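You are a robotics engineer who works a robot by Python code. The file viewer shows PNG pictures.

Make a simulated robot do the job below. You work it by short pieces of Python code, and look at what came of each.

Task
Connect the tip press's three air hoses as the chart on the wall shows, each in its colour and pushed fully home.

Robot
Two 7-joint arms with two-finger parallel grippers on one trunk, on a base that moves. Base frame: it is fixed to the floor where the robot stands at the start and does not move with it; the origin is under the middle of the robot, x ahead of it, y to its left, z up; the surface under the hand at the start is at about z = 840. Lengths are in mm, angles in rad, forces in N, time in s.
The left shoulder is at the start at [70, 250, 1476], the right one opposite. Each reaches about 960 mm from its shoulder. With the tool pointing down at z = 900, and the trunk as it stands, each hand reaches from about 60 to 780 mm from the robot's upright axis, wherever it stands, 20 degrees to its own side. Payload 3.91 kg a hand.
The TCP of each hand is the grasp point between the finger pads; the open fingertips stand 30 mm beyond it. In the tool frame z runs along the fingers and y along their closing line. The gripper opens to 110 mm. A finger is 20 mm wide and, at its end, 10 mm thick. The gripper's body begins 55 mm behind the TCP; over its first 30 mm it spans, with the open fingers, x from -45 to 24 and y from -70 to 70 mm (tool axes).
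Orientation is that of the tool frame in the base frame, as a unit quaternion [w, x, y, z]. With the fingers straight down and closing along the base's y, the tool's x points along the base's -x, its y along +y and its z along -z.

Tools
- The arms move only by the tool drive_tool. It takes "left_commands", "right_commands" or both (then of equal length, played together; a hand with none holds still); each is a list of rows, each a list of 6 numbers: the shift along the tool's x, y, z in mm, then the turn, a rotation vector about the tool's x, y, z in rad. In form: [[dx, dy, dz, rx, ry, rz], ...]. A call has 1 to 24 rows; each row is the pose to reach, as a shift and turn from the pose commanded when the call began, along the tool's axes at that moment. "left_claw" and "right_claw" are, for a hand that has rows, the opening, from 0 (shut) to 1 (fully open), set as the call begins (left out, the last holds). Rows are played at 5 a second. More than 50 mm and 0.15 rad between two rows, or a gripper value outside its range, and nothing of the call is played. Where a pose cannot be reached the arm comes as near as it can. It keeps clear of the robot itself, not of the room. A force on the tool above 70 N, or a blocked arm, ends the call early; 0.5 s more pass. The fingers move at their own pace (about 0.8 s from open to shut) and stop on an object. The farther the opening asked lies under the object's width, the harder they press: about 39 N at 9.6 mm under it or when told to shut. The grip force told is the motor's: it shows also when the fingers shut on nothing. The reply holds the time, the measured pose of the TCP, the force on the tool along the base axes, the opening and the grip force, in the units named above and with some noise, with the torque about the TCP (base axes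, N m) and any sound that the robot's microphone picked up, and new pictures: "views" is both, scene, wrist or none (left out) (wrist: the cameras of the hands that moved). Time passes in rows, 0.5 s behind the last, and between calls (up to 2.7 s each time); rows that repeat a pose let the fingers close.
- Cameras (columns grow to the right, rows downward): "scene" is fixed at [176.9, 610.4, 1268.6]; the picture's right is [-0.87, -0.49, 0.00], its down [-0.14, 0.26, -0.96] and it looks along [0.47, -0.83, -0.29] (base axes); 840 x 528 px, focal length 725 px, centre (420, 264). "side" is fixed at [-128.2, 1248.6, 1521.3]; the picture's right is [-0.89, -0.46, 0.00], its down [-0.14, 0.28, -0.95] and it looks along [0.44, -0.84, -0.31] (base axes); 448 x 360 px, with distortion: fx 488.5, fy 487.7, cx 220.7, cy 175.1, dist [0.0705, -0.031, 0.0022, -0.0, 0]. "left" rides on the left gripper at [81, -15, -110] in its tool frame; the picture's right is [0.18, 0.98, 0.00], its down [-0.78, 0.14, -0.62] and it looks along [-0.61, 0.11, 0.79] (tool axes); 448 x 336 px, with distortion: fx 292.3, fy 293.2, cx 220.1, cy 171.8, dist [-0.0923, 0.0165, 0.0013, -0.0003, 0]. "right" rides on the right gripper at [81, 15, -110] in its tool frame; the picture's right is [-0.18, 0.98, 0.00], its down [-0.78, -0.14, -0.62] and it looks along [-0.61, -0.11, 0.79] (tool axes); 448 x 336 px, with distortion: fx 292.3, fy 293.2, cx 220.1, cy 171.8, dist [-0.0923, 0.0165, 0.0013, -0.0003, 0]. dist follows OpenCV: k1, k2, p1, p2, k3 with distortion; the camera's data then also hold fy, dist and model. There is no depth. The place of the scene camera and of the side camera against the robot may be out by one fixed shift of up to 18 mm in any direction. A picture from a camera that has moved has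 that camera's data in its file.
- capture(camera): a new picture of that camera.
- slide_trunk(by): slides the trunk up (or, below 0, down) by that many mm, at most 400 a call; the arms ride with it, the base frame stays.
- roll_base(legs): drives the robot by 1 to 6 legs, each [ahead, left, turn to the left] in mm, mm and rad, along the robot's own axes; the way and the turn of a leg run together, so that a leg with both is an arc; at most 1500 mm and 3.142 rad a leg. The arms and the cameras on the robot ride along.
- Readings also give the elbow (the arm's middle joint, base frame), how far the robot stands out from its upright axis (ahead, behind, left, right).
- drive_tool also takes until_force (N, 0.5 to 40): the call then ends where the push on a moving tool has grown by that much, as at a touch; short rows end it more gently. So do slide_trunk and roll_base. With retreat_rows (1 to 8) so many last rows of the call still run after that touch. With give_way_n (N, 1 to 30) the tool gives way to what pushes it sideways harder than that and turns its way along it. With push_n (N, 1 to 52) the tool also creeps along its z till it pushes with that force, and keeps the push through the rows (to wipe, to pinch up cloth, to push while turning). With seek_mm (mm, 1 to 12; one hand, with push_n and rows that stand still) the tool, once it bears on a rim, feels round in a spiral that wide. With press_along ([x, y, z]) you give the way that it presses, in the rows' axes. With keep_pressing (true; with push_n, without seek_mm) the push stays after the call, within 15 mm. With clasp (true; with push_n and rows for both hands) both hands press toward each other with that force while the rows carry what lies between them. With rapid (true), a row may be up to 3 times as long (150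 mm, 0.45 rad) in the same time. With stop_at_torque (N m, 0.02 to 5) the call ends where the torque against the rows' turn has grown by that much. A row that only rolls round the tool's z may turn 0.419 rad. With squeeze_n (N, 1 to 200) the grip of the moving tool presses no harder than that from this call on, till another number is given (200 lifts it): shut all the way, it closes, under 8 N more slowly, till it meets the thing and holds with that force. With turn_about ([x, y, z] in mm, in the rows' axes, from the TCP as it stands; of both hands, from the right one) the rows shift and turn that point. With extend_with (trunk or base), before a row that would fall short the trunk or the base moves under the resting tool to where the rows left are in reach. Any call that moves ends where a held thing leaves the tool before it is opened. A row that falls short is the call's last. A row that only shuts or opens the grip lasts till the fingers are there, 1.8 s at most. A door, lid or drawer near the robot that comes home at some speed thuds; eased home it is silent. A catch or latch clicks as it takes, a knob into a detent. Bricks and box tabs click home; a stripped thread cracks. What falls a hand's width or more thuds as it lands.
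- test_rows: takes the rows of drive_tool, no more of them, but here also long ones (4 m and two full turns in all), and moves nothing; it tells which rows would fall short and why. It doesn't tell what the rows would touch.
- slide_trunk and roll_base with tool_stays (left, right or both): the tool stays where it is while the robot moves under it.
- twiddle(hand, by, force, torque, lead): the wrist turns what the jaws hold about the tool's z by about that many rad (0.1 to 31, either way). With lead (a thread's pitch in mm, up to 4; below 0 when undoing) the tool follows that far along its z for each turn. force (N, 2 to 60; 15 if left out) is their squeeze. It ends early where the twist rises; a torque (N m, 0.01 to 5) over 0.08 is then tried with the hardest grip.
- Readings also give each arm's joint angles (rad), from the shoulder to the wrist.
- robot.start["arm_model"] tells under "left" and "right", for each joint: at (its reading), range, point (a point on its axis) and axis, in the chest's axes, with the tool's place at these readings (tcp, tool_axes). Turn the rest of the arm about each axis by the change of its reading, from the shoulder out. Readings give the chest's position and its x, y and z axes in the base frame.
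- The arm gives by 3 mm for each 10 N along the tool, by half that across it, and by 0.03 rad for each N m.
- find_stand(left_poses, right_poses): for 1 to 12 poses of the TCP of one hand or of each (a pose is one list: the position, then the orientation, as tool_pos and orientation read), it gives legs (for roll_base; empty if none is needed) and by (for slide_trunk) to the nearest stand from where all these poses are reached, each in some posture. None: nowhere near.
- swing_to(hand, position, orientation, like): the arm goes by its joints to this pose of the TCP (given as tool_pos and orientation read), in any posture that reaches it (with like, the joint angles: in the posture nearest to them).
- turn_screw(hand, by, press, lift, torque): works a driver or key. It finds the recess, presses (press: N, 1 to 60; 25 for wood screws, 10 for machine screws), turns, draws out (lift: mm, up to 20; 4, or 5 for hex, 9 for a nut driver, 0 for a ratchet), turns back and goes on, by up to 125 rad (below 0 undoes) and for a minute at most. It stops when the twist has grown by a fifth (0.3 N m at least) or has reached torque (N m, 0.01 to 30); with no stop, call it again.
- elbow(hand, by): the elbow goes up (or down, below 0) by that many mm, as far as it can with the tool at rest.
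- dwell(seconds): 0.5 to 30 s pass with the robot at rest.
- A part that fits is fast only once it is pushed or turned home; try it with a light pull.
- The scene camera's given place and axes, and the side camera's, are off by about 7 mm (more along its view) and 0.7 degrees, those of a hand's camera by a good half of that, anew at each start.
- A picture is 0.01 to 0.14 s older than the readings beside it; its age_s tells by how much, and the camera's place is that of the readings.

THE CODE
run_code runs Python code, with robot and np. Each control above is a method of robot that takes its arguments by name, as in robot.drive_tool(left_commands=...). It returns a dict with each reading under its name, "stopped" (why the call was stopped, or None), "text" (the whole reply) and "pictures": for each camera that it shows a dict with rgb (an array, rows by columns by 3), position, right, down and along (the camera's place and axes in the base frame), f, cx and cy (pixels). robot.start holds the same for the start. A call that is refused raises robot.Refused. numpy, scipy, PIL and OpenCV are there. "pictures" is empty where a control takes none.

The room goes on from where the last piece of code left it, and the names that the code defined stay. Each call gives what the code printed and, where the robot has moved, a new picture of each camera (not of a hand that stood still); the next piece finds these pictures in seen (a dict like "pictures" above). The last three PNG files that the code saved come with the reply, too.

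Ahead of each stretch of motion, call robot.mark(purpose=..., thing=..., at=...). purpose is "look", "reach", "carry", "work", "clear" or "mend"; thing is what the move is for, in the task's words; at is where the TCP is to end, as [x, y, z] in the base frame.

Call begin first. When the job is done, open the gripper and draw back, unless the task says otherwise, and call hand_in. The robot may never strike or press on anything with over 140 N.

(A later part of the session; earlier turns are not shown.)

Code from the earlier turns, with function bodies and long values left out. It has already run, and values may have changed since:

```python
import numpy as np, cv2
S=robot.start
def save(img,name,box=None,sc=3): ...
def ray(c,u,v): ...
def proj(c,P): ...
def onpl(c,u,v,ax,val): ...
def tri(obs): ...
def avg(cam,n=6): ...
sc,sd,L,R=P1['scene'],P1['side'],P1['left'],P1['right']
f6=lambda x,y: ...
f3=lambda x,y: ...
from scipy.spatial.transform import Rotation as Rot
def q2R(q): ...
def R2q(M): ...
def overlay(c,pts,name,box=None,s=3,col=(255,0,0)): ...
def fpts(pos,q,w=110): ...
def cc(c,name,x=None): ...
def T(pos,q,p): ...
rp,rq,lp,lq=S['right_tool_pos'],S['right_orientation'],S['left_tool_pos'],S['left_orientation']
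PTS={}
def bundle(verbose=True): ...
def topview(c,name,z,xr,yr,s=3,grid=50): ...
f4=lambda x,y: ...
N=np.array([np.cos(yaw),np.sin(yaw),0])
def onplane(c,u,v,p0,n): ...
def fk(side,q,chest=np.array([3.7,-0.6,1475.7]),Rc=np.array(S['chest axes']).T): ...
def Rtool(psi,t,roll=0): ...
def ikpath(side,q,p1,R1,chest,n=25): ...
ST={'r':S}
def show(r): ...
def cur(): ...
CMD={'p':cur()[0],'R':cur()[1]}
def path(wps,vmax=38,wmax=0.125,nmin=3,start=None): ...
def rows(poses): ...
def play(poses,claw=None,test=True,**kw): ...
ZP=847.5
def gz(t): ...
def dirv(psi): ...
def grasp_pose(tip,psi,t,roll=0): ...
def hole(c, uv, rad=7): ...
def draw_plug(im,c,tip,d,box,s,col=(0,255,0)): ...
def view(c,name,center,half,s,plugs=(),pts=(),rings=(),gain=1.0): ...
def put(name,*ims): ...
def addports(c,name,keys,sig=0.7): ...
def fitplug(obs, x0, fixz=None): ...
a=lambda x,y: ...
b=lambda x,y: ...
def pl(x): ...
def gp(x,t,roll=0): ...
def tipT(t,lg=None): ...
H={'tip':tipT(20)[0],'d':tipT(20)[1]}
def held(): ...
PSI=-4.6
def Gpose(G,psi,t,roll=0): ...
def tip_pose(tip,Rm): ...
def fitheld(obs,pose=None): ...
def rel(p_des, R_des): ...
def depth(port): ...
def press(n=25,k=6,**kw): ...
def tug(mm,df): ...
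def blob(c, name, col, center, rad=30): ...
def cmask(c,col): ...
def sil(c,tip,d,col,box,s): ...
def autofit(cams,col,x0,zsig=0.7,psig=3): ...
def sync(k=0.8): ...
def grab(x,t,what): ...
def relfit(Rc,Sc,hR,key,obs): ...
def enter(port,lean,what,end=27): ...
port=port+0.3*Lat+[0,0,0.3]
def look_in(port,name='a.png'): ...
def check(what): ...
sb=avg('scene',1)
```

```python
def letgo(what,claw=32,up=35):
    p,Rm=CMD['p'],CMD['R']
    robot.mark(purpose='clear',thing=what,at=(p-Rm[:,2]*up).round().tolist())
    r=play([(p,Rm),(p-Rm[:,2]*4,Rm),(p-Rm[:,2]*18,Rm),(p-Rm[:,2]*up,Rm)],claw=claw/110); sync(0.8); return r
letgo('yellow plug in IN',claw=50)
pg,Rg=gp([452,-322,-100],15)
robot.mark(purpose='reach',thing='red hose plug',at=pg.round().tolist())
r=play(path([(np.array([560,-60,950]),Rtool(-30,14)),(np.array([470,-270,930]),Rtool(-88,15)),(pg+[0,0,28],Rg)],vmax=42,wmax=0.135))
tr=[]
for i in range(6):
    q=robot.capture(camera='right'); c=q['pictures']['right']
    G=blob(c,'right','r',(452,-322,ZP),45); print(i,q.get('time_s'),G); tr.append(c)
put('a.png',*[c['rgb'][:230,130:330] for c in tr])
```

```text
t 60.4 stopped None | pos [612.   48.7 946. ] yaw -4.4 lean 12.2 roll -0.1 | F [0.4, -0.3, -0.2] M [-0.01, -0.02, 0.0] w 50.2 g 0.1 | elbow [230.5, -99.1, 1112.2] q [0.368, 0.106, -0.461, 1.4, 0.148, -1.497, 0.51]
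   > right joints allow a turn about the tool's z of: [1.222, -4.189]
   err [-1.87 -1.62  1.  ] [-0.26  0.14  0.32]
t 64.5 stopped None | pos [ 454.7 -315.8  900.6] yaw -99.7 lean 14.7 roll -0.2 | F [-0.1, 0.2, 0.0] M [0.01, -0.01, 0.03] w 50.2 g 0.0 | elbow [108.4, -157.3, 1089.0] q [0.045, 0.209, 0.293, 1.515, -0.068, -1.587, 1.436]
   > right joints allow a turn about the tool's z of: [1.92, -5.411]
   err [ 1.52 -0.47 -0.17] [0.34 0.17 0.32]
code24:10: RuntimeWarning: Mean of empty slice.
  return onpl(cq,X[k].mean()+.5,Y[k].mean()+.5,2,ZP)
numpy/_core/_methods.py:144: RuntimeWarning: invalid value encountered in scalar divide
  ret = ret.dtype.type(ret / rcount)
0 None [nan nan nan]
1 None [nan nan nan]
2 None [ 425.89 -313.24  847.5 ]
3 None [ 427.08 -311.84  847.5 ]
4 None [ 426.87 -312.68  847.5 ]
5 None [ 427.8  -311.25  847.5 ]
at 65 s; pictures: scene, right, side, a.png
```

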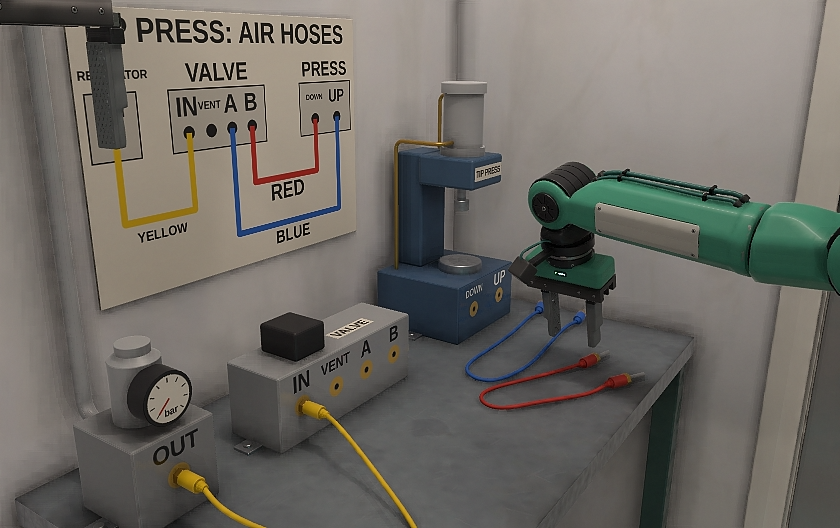

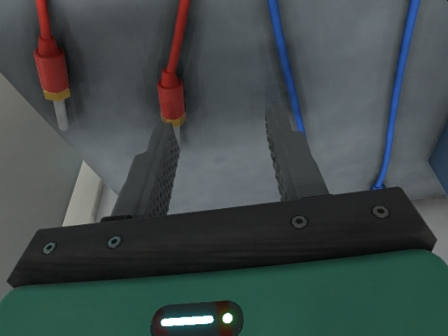

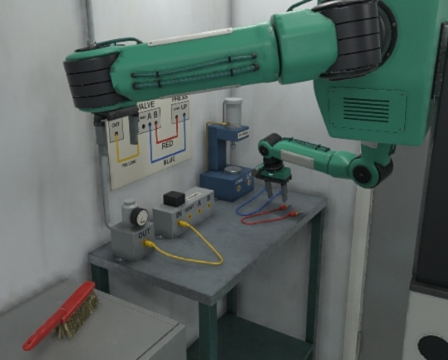

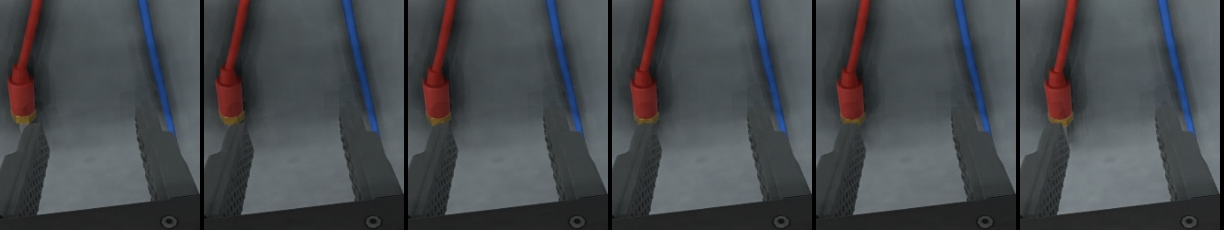

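```python
def bodies(c,name,col,thr=0.35):
    m=(cmask(c,col)>thr).astype(np.uint8)
    if col=='r':
        rgb=c['rgb'].astype(float); m&=(rgb[...,1]<0.55*rgb[...,0]).astype(np.uint8)
    dt=cv2.distanceTransform(m,cv2.DIST_L2,5); cq=cc(c,name); out=[]
    for i in range(3):
        v,u=np.unravel_index(dt.argmax(),dt.shape); G=onpl(cq,u+.5,v+.5,2,ZP); sc_=cq['f']/((G-cq['position'])@cq['along'])
        if dt[v,u]<4.5*sc_: break
        Y,X=np.mgrid[:m.shape[0],:m.shape[1]]; near=np.hypot(X-u,Y-v)<22*sc_; k=near&(dt>0.72*dt[v,u])
        out.append(onpl(cq,X[k].mean()+.5,Y[k].mean()+.5,2,ZP)); dt[near]=0
    return out
def near(c,col,ref):
    b=bodies(c,'right',col); 
    return min(b,key=lambda g:np.linalg.norm(g[:2]-ref[:2])) if b else None
sync(0.6)
psi=-101; f_=dirv(psi); l_=dirv(psi+90)
c=robot.capture(camera='right')['pictures']['right']; print(bodies(c,'right','r'))
G=near(c,'r',np.array([440,-320])); print(G)
C=np.array([440,-322,ZP]); C=C+f_*((G-C)@f_)
pg,Rg=gp([C[0],C[1],psi],15)
robot.mark(purpose='reach',thing='red hose plug',at=pg.round().tolist())
r=play([(CMD['p']*.5+(pg+[0,0,17])*.5,Rg),(pg+[0,0,17],Rg)],claw=70/110,test=False)
prev=None; go=False
for i in range(30):
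    c=robot.capture(camera='right')['pictures']['right']; G=near(c,'r',C)
    if G is None: print(i,None); continue
    lat=(G-C)@l_; print(i,G,round(lat,1))
    if abs(lat)<11 or (prev is not None and abs(lat)<20 and abs(lat)<abs(prev)-0.3): go=True; break
    prev=lat
if go:
    C=C+f_*((G-C)@f_); pg,Rg=gp([C[0],C[1],psi],15); pg=pg-[0,0,0.7]
    r=play([(pg+[0,0,9],Rg),(pg+[0,0,4],Rg),(pg,Rg)],test=False,until_force=4)
    print('z above plan',cur()[0][2]-pg[2])
    if cur()[0][2]-pg[2]<2.5:
        r=play([(CMD['p'],CMD['R'])],claw=0,test=False); H['tip'],H['d']=tipT(15)
```

```text
[array([ 376.36, -265.07,  847.5 ]), array([ 468.87, -324.14,  847.5 ])]
[ 468.87 -324.14  847.5 ]
t 69.0 stopped None | pos [ 442.  -312.2  890.1] yaw -101.3 lean 14.9 roll -0.1 | F [-0.7, 0.3, 0.6] M [-0.01, 0.0, -0.03] w 69.5 g 0.1 | elbow [98.5, -149.6, 1084.9] q [0.016, 0.192, 0.302, 1.524, -0.08, -1.564, 1.461]
   > right joints allow a turn about the tool's z of: [1.92, -5.411]
   err [ 0.06 -0.19  0.33] [ 0.07  0.06 -0.3 ]
0 [ 477.68 -317.21  847.5 ] 36.1
1 [ 478.86 -317.21  847.5 ] 37.2
2 [ 481.56 -318.1   847.5 ] 40.1
3 [ 482.01 -318.28  847.5 ] 40.5
4 [ 482.93 -318.59  847.5 ] 41.5
5 [ 483.6  -318.62  847.5 ] 42.2
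6 [ 374.76 -265.39  847.5 ] -74.8
7 [ 374.48 -265.8   847.5 ] -75.0
8 [ 374.25 -266.12  847.5 ] -75.2
9 [ 374.1  -266.31  847.5 ] -75.3
10 [ 373.98 -266.51  847.5 ] -75.4
11 [ 373.58 -267.    847.5 ] -75.7
12 [ 373.62 -266.91  847.5 ] -75.7
13 [ 373.55 -267.01  847.5 ] -75.7
14 [ 373.43 -267.15  847.5 ] -75.8
15 [ 373.25 -267.35  847.5 ] -76.0
16 [ 373.28 -267.44  847.5 ] -75.9
17 [ 373.2  -267.53  847.5 ] -76.0
18 [ 372.95 -267.67  847.5 ] -76.2
19 [ 373.03 -267.71  847.5 ] -76.1
20 [ 373.19 -267.58  847.5 ] -76.0
21 [ 372.88 -267.78  847.5 ] -76.2
22 [ 373.03 -267.76  847.5 ] -76.1
23 [ 372.89 -267.9   847.5 ] -76.2
24 [ 372.79 -267.95  847.5 ] -76.3
25 [ 372.75 -267.91  847.5 ] -76.3
26 [ 372.86 -268.06  847.5 ] -76.2
27 [ 372.83 -268.12  847.5 ] -76.2
28 [ 372.65 -268.13  847.5 ] -76.4
29 [ 372.69 -268.04  847.5 ] -76.4
at 73 s; pictures: scene, right, side
```

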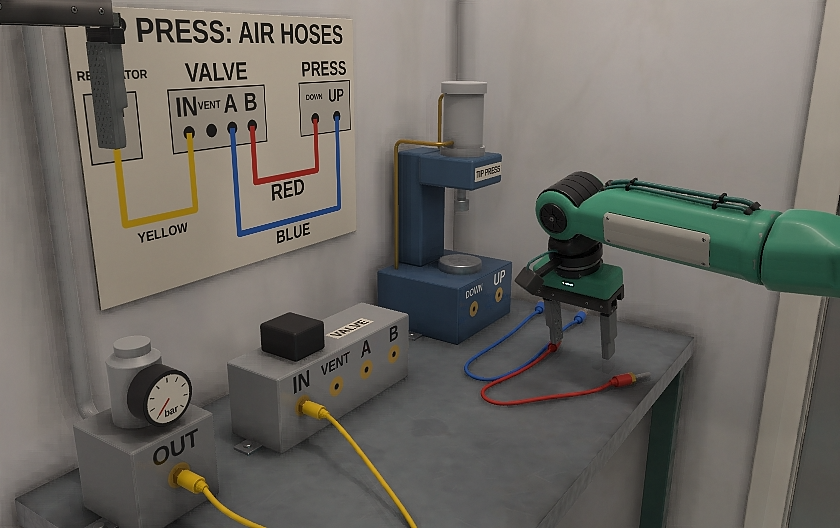

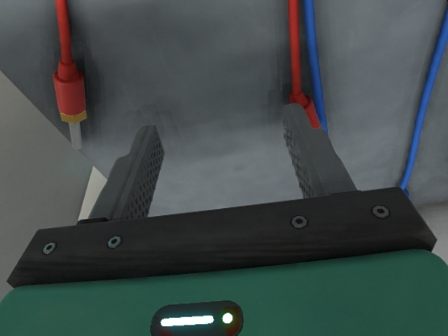

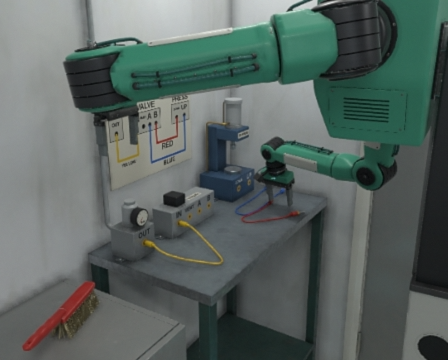

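```python
c=robot.capture(camera='right')['pictures']['right']; s_=robot.capture(camera='scene')['pictures']['scene']
print(bodies(c,'right','r'),bodies(s_,'scene','r'))
save(c['rgb'],'a.png',(0,0,448,230),3)
put('b.png',topview(s_,'scene',846,(320,620),(-540,-60),3))
save(s_['rgb'],'c.png',(450,280,670,430),6)
```

```text
[array([ 372.67, -268.14,  847.5 ])] [array([ 371.16, -268.77,  847.5 ]), array([ 485.62, -324.89,  847.5 ]), array([ 1725.11, -1111.08,   847.5 ])]
at 73 s; pictures: a.png, b.png, c.png
```

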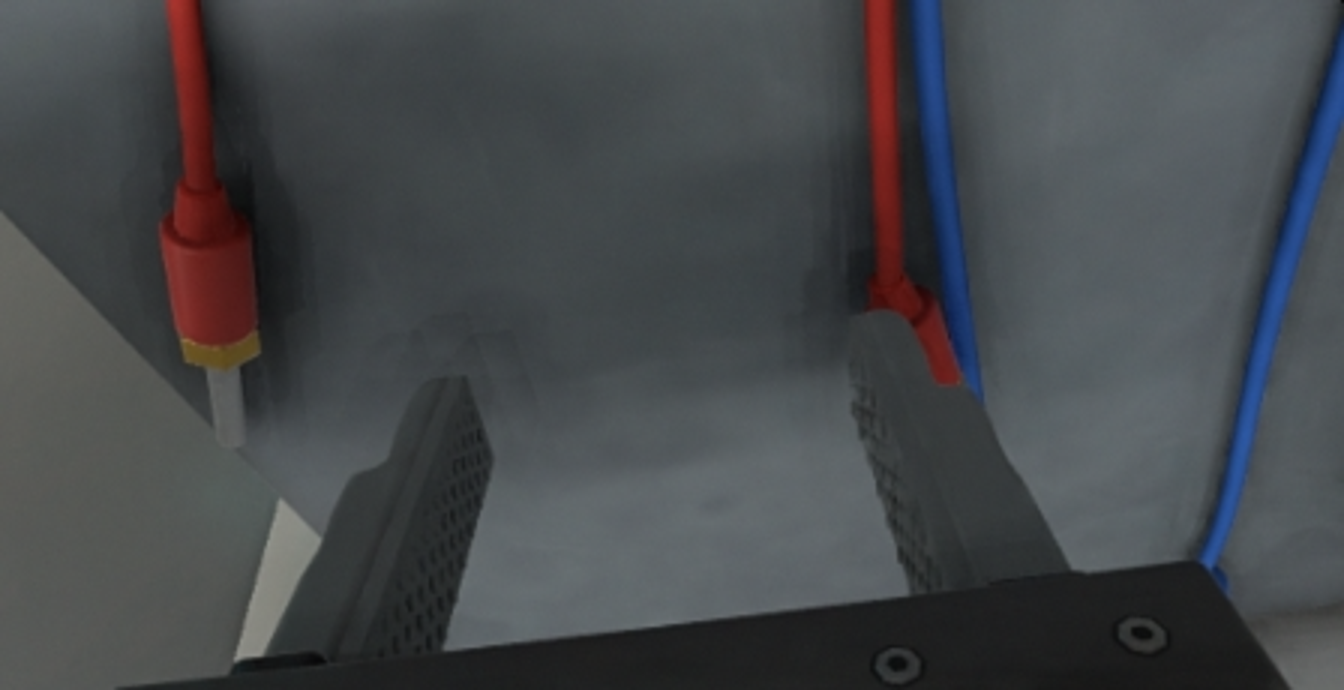

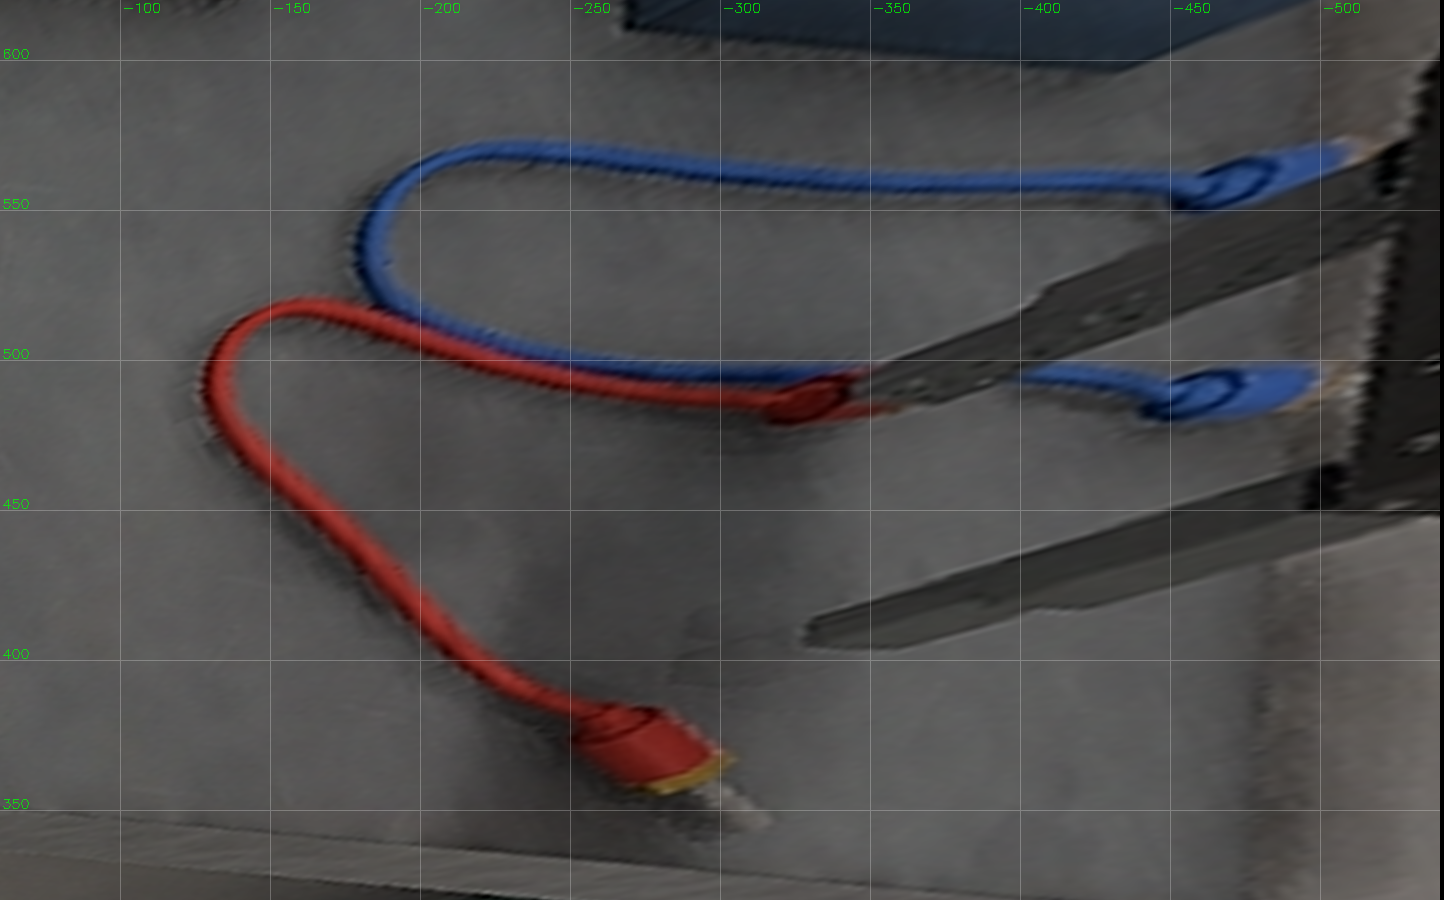

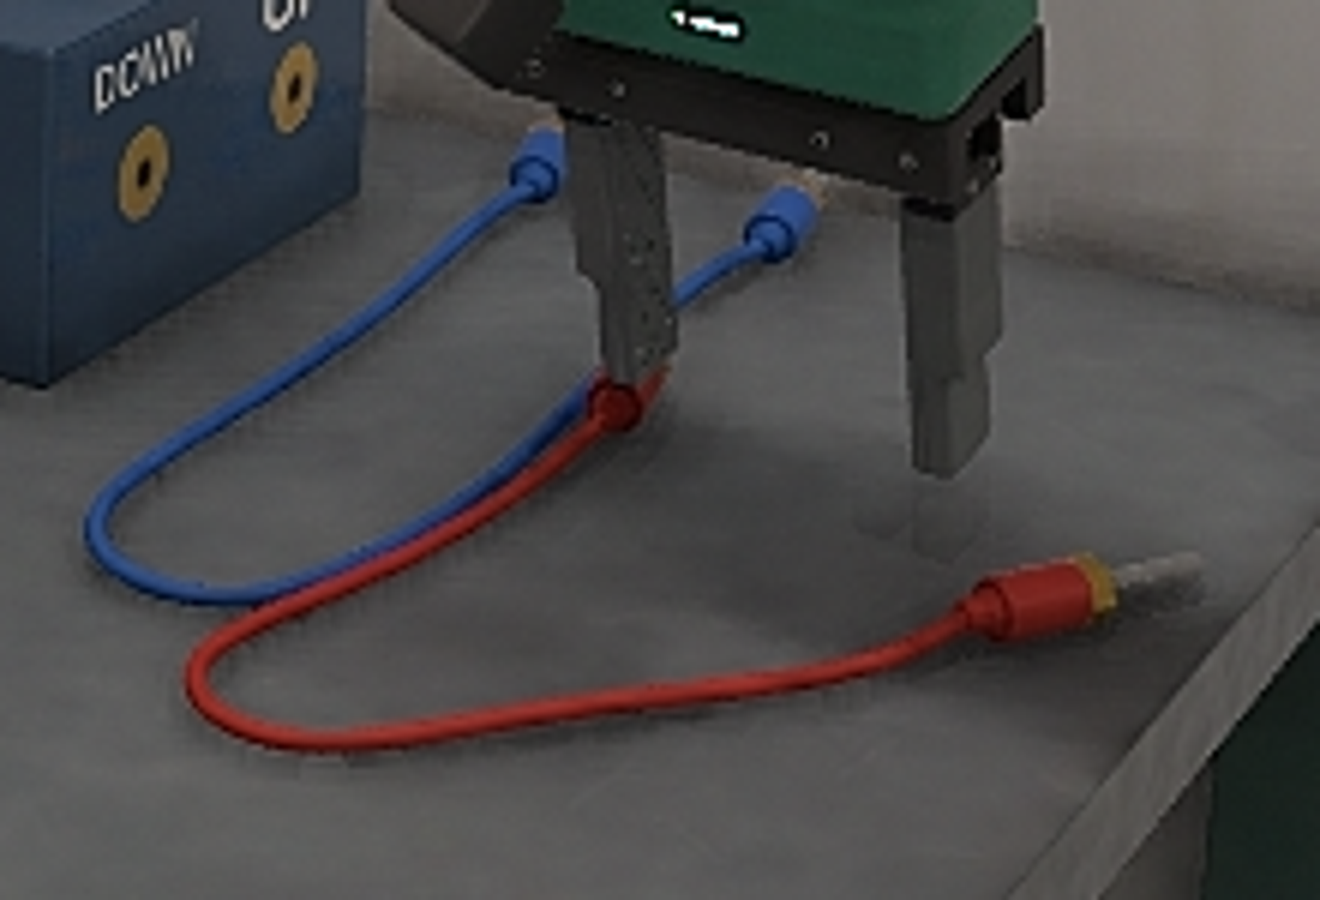

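```python
Rc=avg('right',3); Sc=avg('scene',3)
cq=cc(Rc,'right'); cs=cc(Sc,'scene')
print('boot end',onpl(cq,889/3,281/3,2,ZP),'rear centre scene',onpl(cs,450+615/6,280+405/6,2,ZP))
for uv in [(960/3,300/3),(975/3,390/3),(940/3,180/3)]: print('blue',onpl(cq,*uv,2,842.6))
x=[486,-337,-88,ZP,0]
put('a.png',view(Rc,'right',(486,-330,ZP),(35,40),10,plugs=[pl(x)],gain=1.6),view(Sc,'scene',(486,-337,ZP),(25,25),16,plugs=[pl(x)],gain=1.6))
rR=autofit([('right',Rc),('scene',Sc)],'r',[372,-269,-120,ZP,0])
put('b.png',view(Rc,'right',pl(rR)[0]-35*pl(rR)[1],(35,50),8,plugs=[pl(rR)],gain=1.6),view(Sc,'scene',pl(rR)[0]-35*pl(rR)[1],(25,25),16,plugs=[pl(rR)],gain=1.6))
```

```text
boot end [ 486.01 -319.27  847.5 ] rear centre scene [ 485.77 -326.75  847.5 ]
blue [ 499.08 -333.53  842.6 ]
blue [ 499.68 -360.87  842.6 ]
blue [ 498.63 -304.64  842.6 ]
right box [264  67 334 147] s 10
scene box [529 320 579 370] s 16
G [ 371.86 -268.98  846.88] yaw -127.1 pitch 0.3
right box [ 36  57 106 157] s 8
scene box [603 354 653 404] s 16
at 73 s; pictures: a.png, b.png
```

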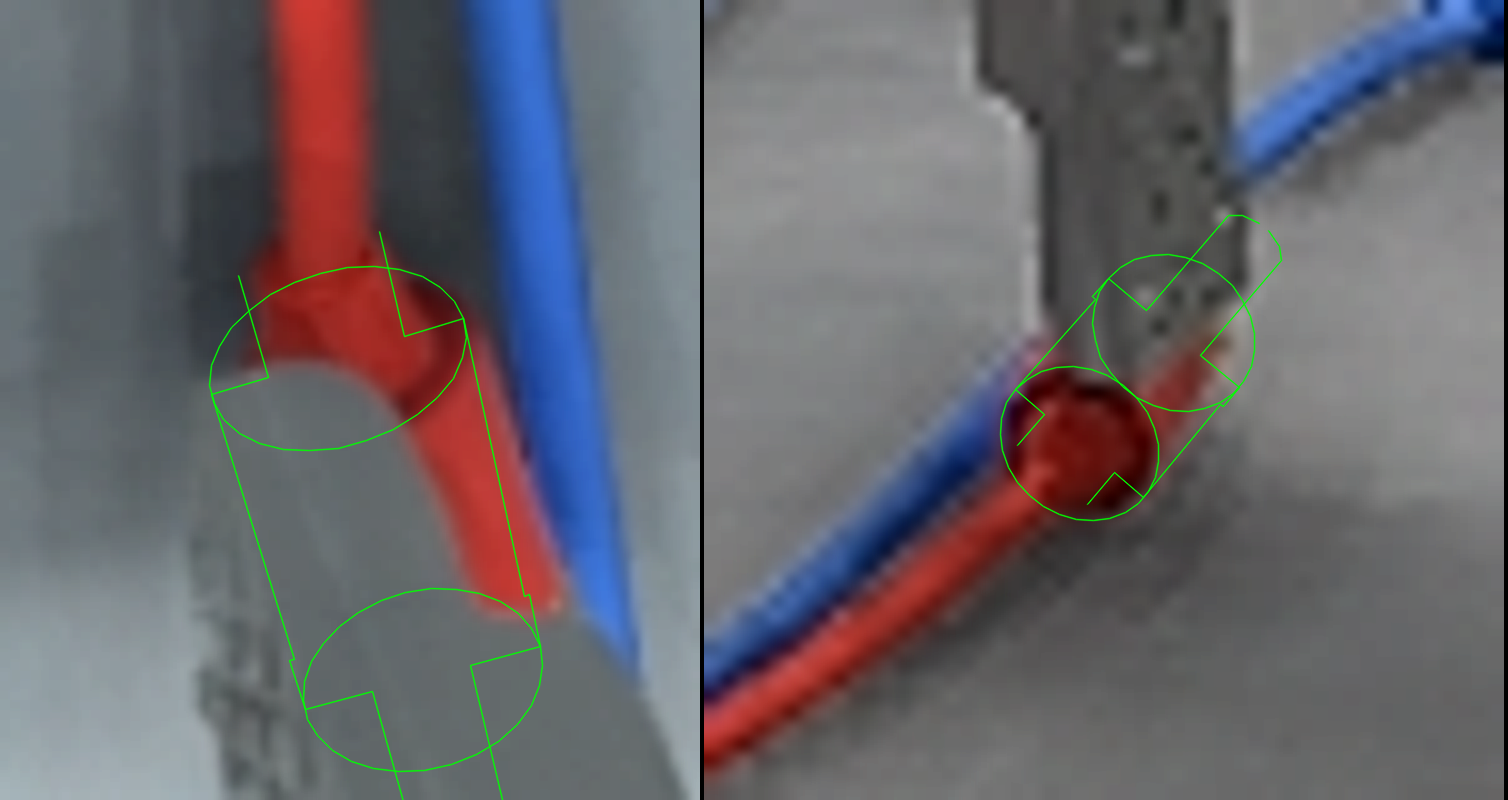

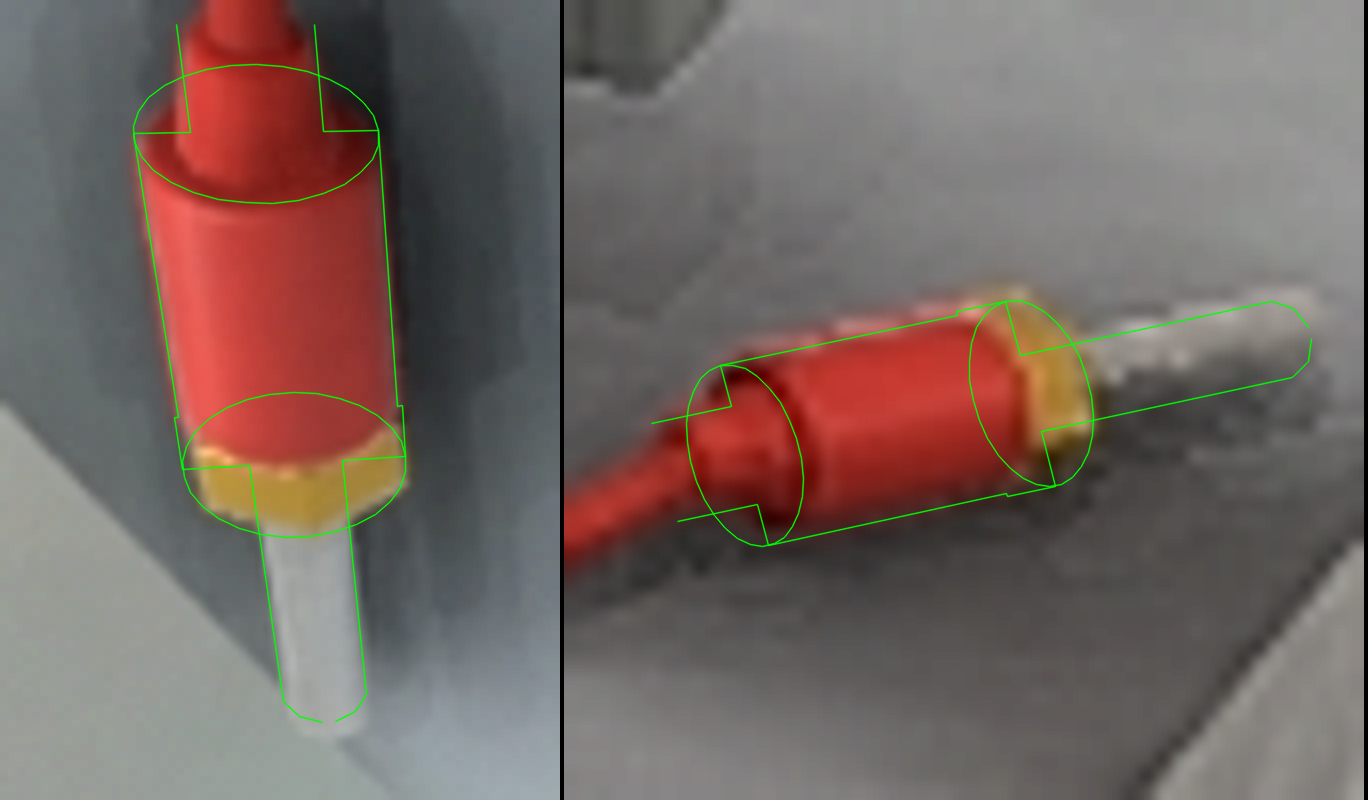

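```python
sync(0.5)
p1,R1=gp([487.5,-335.5,-85],15); p2,R2_=gp([467.5,-336,-88],15)
robot.mark(purpose='reach',thing='red hose plug',at=p2.round().tolist())
pm=(CMD['p']+p1+[0,0,19])/2; Rm_=Rtool(-93,15)
r=play([(pm+[0,0,1],Rm_),(p1+[-4,0,20],Rtool(-87,15)),(p1+[0,0,19],R1),(p1+[0,0,11],R1),(p1+[0,0,5.3],R1),(p1+[-4,0,5],R1),((p1+p2)/2+[-2,0,5],R2_),(p2+[0,0,5],R2_)],claw=30/110)
c=robot.capture(camera='right')['pictures']['right']; print(bodies(c,'right','r'))
G=near(c,'r',np.array([467,-336]))
if G is not None and abs(G[0]-467.5)<9 and not r['stopped']:
    r=play([(p2+[0,0,2],R2_),(p2-[0,0,0.8],R2_)],test=False,until_force=4)
    print('z above plan',cur()[0][2]-p2[2])
    r=play([(CMD['p'],CMD['R'])],claw=0,test=False); H['tip'],H['d']=tipT(15)
Rd=avg('right',1); Sd=avg('scene',1); tp,d=held()
put('a.png',view(Rd,'right',tp-30*d,(35,55),8,plugs=[held()],gain=1.6),view(Sd,'scene',tp-30*d,(25,25),16,plugs=[held()],gain=1.6))
```

```text
t 75.1 stopped None | pos [ 466.6 -328.2  876.7] yaw -88.0 lean 15.2 roll 0.1 | F [0.2, 0.1, -0.4] M [-0.02, -0.02, 0.0] w 30.5 g 0.0 | elbow [108.5, -175.6, 1089.9] q [0.042, 0.267, 0.237, 1.436, -0.005, -1.463, 1.293]
   > right joints allow a turn about the tool's z of: [2.269, -5.061]
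   err [-0.66  1.03 -1.07] [-0.19 -0.15 -0.02]
[array([ 473.96, -331.71,  847.5 ])]
t 76.0 stopped None | pos [ 467.1 -329.2  871.2] yaw -88.1 lean 15.1 roll -0.1 | F [-0.3, 0.6, 0.2] M [0.02, 0.04, -0.03] w 30.5 g 0.0 | elbow [109.1, -177.0, 1092.5] q [0.044, 0.267, 0.237, 1.419, -0.007, -1.449, 1.292]
   > right joints allow a turn about the tool's z of: [2.269, -5.061]
   err [-0.16  0.03 -0.77] [-0.12  0.09 -0.05]
z above plan -1.5659652396972206
t 76.7 stopped None | pos [ 467.4 -328.8  871.3] yaw -88.1 lean 15.1 roll -0.1 | F [-0.7, 0.0, 0.3] M [0.03, 0.03, -0.01] w 13.5 g 39.2 | elbow [109.1, -177.0, 1092.5] q [0.045, 0.265, 0.237, 1.419, -0.007, -1.45, 1.293]
   > right joints allow a turn about the tool's z of: [2.269, -5.061]
   err [ 0.14  0.43 -0.67] [-0.12  0.09 -0.05]
right box [192 101 262 211] s 8
scene box [544 319 594 369] s 16
at 77 s; pictures: scene, right, side, a.png
```

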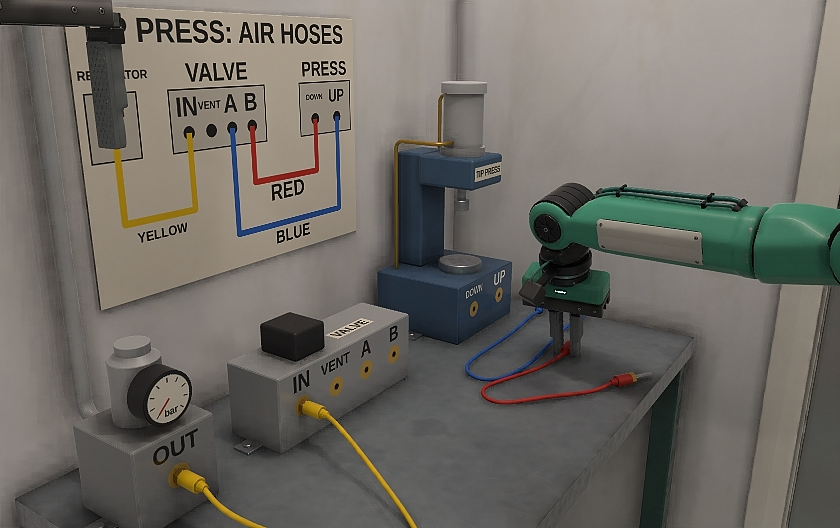

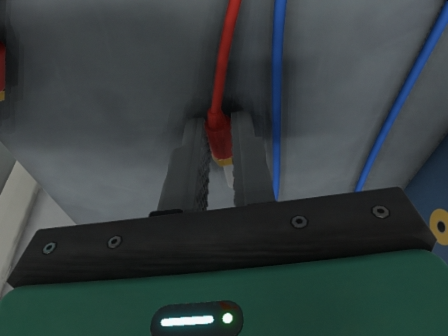

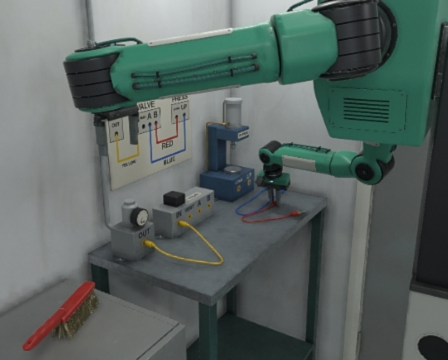

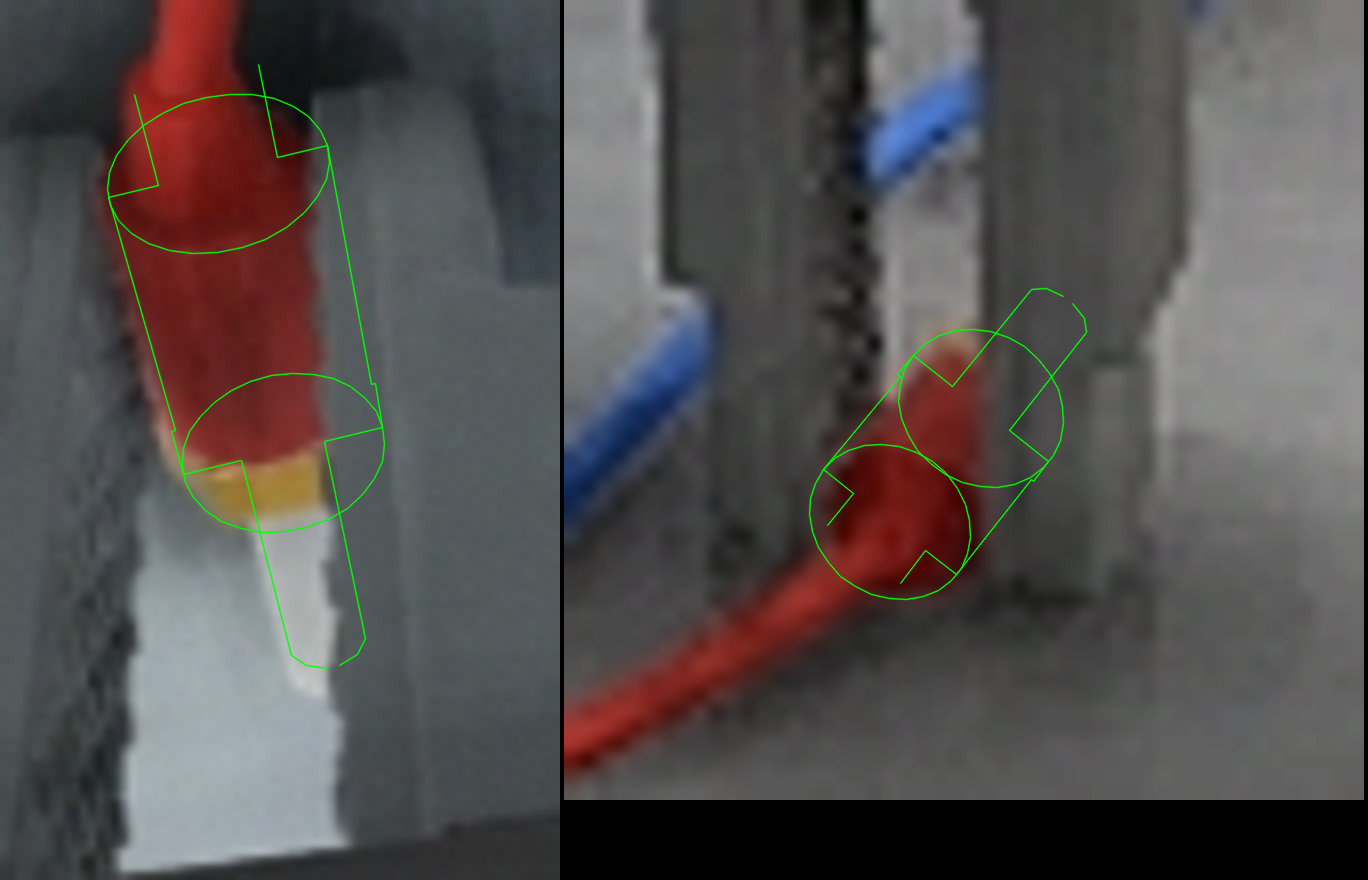

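```python
sync(0.5)
Ri=Rtool(PSI,15); pre=tip_pose(PTS['B']-16*N,Ri)
robot.mark(purpose='carry',thing='red hose plug to valve B',at=pre[0].round().tolist())
ps=path([Gpose((474,-335,872),-87,15),Gpose((530,-290,890),-70,15),Gpose((558,-195,890),-35,15),pre],vmax=24,wmax=0.10); print(len(ps))
r=play(ps)
def prelook(key):
    Ra=avg('right',1); sa=avg('scene',1); tp,d=held()
    put('a.png',view(Ra,'right',tp-22*d,(30,60),9,plugs=[held()],rings=[PTS[key]],gain=1.5),view(Ra,'right',tp-22*d,(30,60),9,gain=1.5))
    put('b.png',view(sa,'scene',tp-22*d,(32,24),12,plugs=[held()],rings=[PTS[key]],gain=1.5),view(sa,'scene',tp-22*d,(32,24),12,gain=1.5))
    print('cam pose vs reading',Ra['position']-(cur()[0]+cur()[1]@np.array([81,15,-110])))
    return Ra,sa
Ra,sa=prelook('B')
```

```text
18
t 81.2 stopped None | pos [ 559.8 -116.4  908. ] yaw -4.5 lean 14.8 roll 0.0 | F [-0.8, -0.9, -0.7] M [0.01, -0.02, -0.02] w 13.4 g 38.2 | elbow [148.9, -196.9, 1106.5] q [0.155, 0.356, -0.291, 1.538, 0.297, -1.342, 0.353]
   > right joints allow a turn about the tool's z of: [2.094, -4.712]
   err [-0.25 -0.54 -0.58] [0.02 0.17 0.09]
right box [196 103 256 223] s 9
right box [196 103 256 223] s 9
scene box [386 337 450 385] s 12
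scene box [386 337 450 385] s 12
cam pose vs reading [-0.85  0.5   1.8 ]
at 81 s; pictures: scene, right, side, a.png, b.png
```

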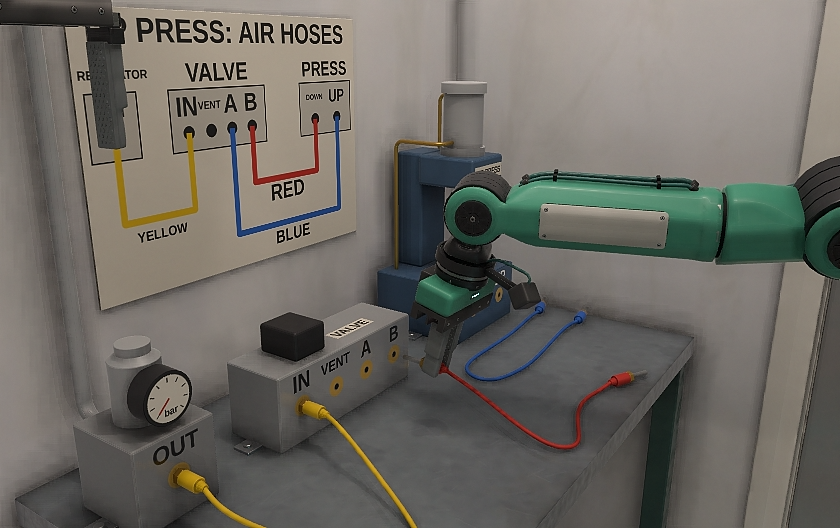

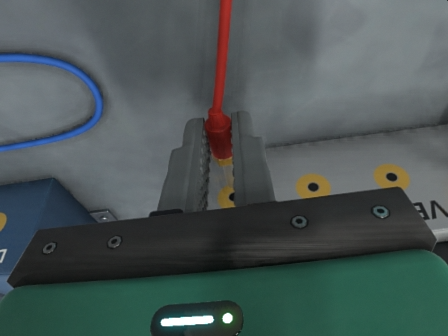

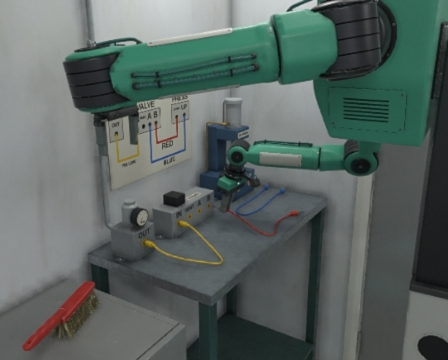

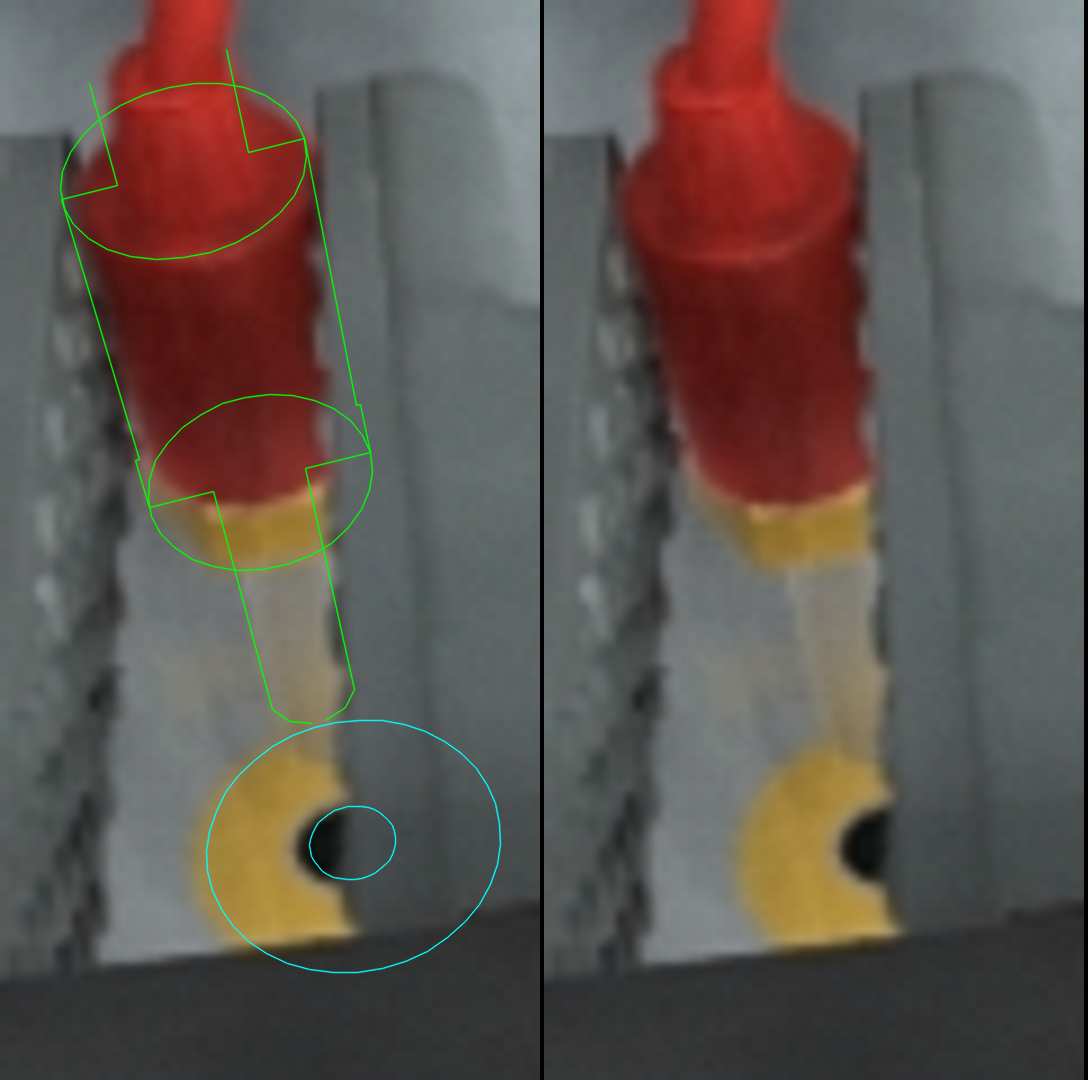

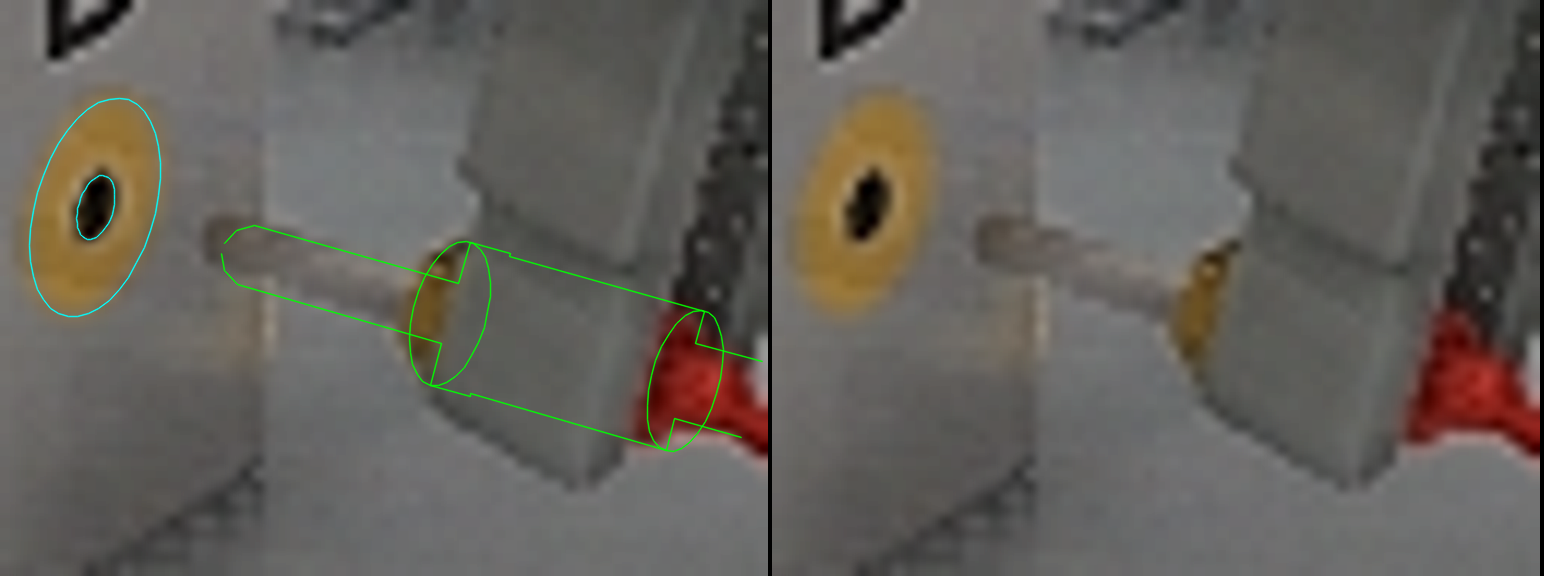

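```python
al=np.array([-0.6054,-0.1101,0.7883]); al/=np.linalg.norm(al); ri=np.array([al[1],-al[0],0]); ri/=np.linalg.norm(ri)
MM=np.c_[ri,np.cross(al,ri),al]
def camtool(c):
    M=np.c_[c['right'],c['down'],c['along']]; U,_,Vt=np.linalg.svd(M); Rm=U@Vt@MM.T
    return np.array(c['position'])-Rm@np.array([80.8,14.7,-110.2]),Rm
print(camtool(R)[0],S['right_tool_pos'],np.degrees(Rot.from_matrix(camtool(R)[1]@q2R(rq).T).as_rotvec()))
def retool(c,p,Rm):
    d=dict(c); d['position']=p+Rm@np.array([80.8,14.7,-110.2]); d['right'],d['down'],d['along']=(Rm@MM).T; return d
def settle(c):
    # one common pose for picture and reading: mean of reading, picture and command
    p1,R1=cur(); p2,R2=camtool(c); p=(p1+p2+CMD['p'])/3; Rm=Rot.from_matrix([R1,R2,CMD['R']]).mean().as_matrix()
    r=dict(ST['r']); r['right_tool_pos']=p.tolist(); r['right_orientation']=R2q(Rm); ST['r']=r
    return retool(c,p,Rm)
Ra=settle(Ra)
a=lambda x,y:(196+x/9,103+y/9); b=lambda x,y:(386+x/12,337+y/12)
port=relfit(Ra,sa,a(339,845),'B',[('right',Ra,58,*a(198,182)),('right',Ra,3,*a(316,733)),('scene',sa,3,*b(230,240)),('scene',sa,29,*b(436,305)),('scene',sa,58,*b(672,378))])
tp,d=held()
put('a.png',view(Ra,'right',tp-22*d,(30,55),8,plugs=[held()],rings=[port],gain=1.4),view(sa,'scene',tp-22*d,(32,24),12,plugs=[held()],rings=[port],gain=1.4))
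addports(Ra,'right',['A','VENT'],0.9)
```

```text
[ 485.15 -318.03  998.47] [484.5, -317.9, 998.3] [ 0.02 -0.03 -0.02]
hole (array([ 630.54, -123.02,  882.58]), [0.1, 0.1]) map [ 629.6  -121.46  883.31]
tip [-47.65  -0.34  37.76] lean in hand 12.9 z at x=0: 26.8 res [-0.42  0.05  0.75 -0.3   0.13 -0.31 -0.07 -0.18 -0.2   0.13 -0.34]
   tip vs port: depth -15.6 lat 1.1 up 1.8 pitch 2.0
right box [197 111 257 221] s 8
scene box [385 336 449 384] s 12
A [314.14 186.82] [313.21 187.15  71.8 ]
VENT [393.27 176.7 ] [391.84 177.14  68.3 ]
at 81 s; pictures: a.png
```

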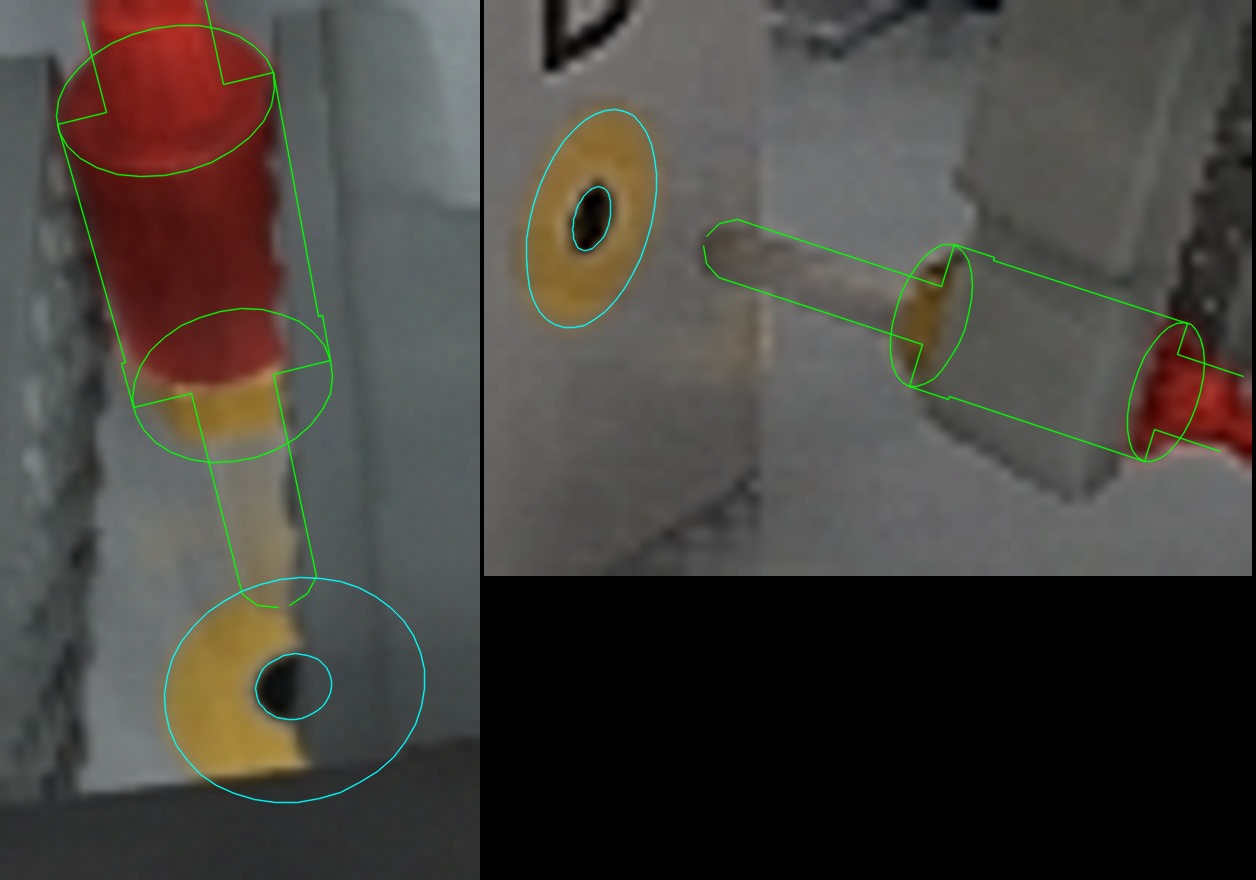

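```python
dp=enter(port+[0,0,0.2],13.6,'push red plug into valve B')
snap=False
if dp>7:
    robot.mark(purpose='work',thing='push red plug home in valve B',at=(cur()[0]+(29-dp)*N).round().tolist())
    r=press(33,8); depth(port); snap='snap' in r['text']
if snap: check('red plug in B')
look_in(PTS['B'])
sb=avg('scene',1)
put('b.png',topview(sb,'scene',846,(300,660),(-560,20),2.5))
```

```text
t 83.1 stopped stopped in row 6 (right hand): the force on the tool changed by as much as was asked; the commanded pose now lies on the row's line, as far along as the tool got | pos [ 578.4 -117.2  908.7] yaw -5.0 lean 13.8 roll -0.1 | F [0.2, -1.7, 1.9] M [-0.02, -0.07, -0.09] w 13.4 g 39.3 | elbow [171.2, -199.4, 1112.1] q [0.209, 0.342, -0.297, 1.471, 0.302, -1.351, 0.337]
   > right joints allow a turn about the tool's z of: [2.094, -4.014]
   > stopped in row 6 (right hand): the force on the tool changed by as much as was asked; the commanded pose now lies on the row's line, as far along as the tool got
   tip vs port: depth 2.8 lat 0.9 up 0.6 pitch 0.9
right box [194 103 254 203] s 8
scene box [374 330 454 390] s 11
at 83 s; pictures: scene, right, side, a.png, b.png
```

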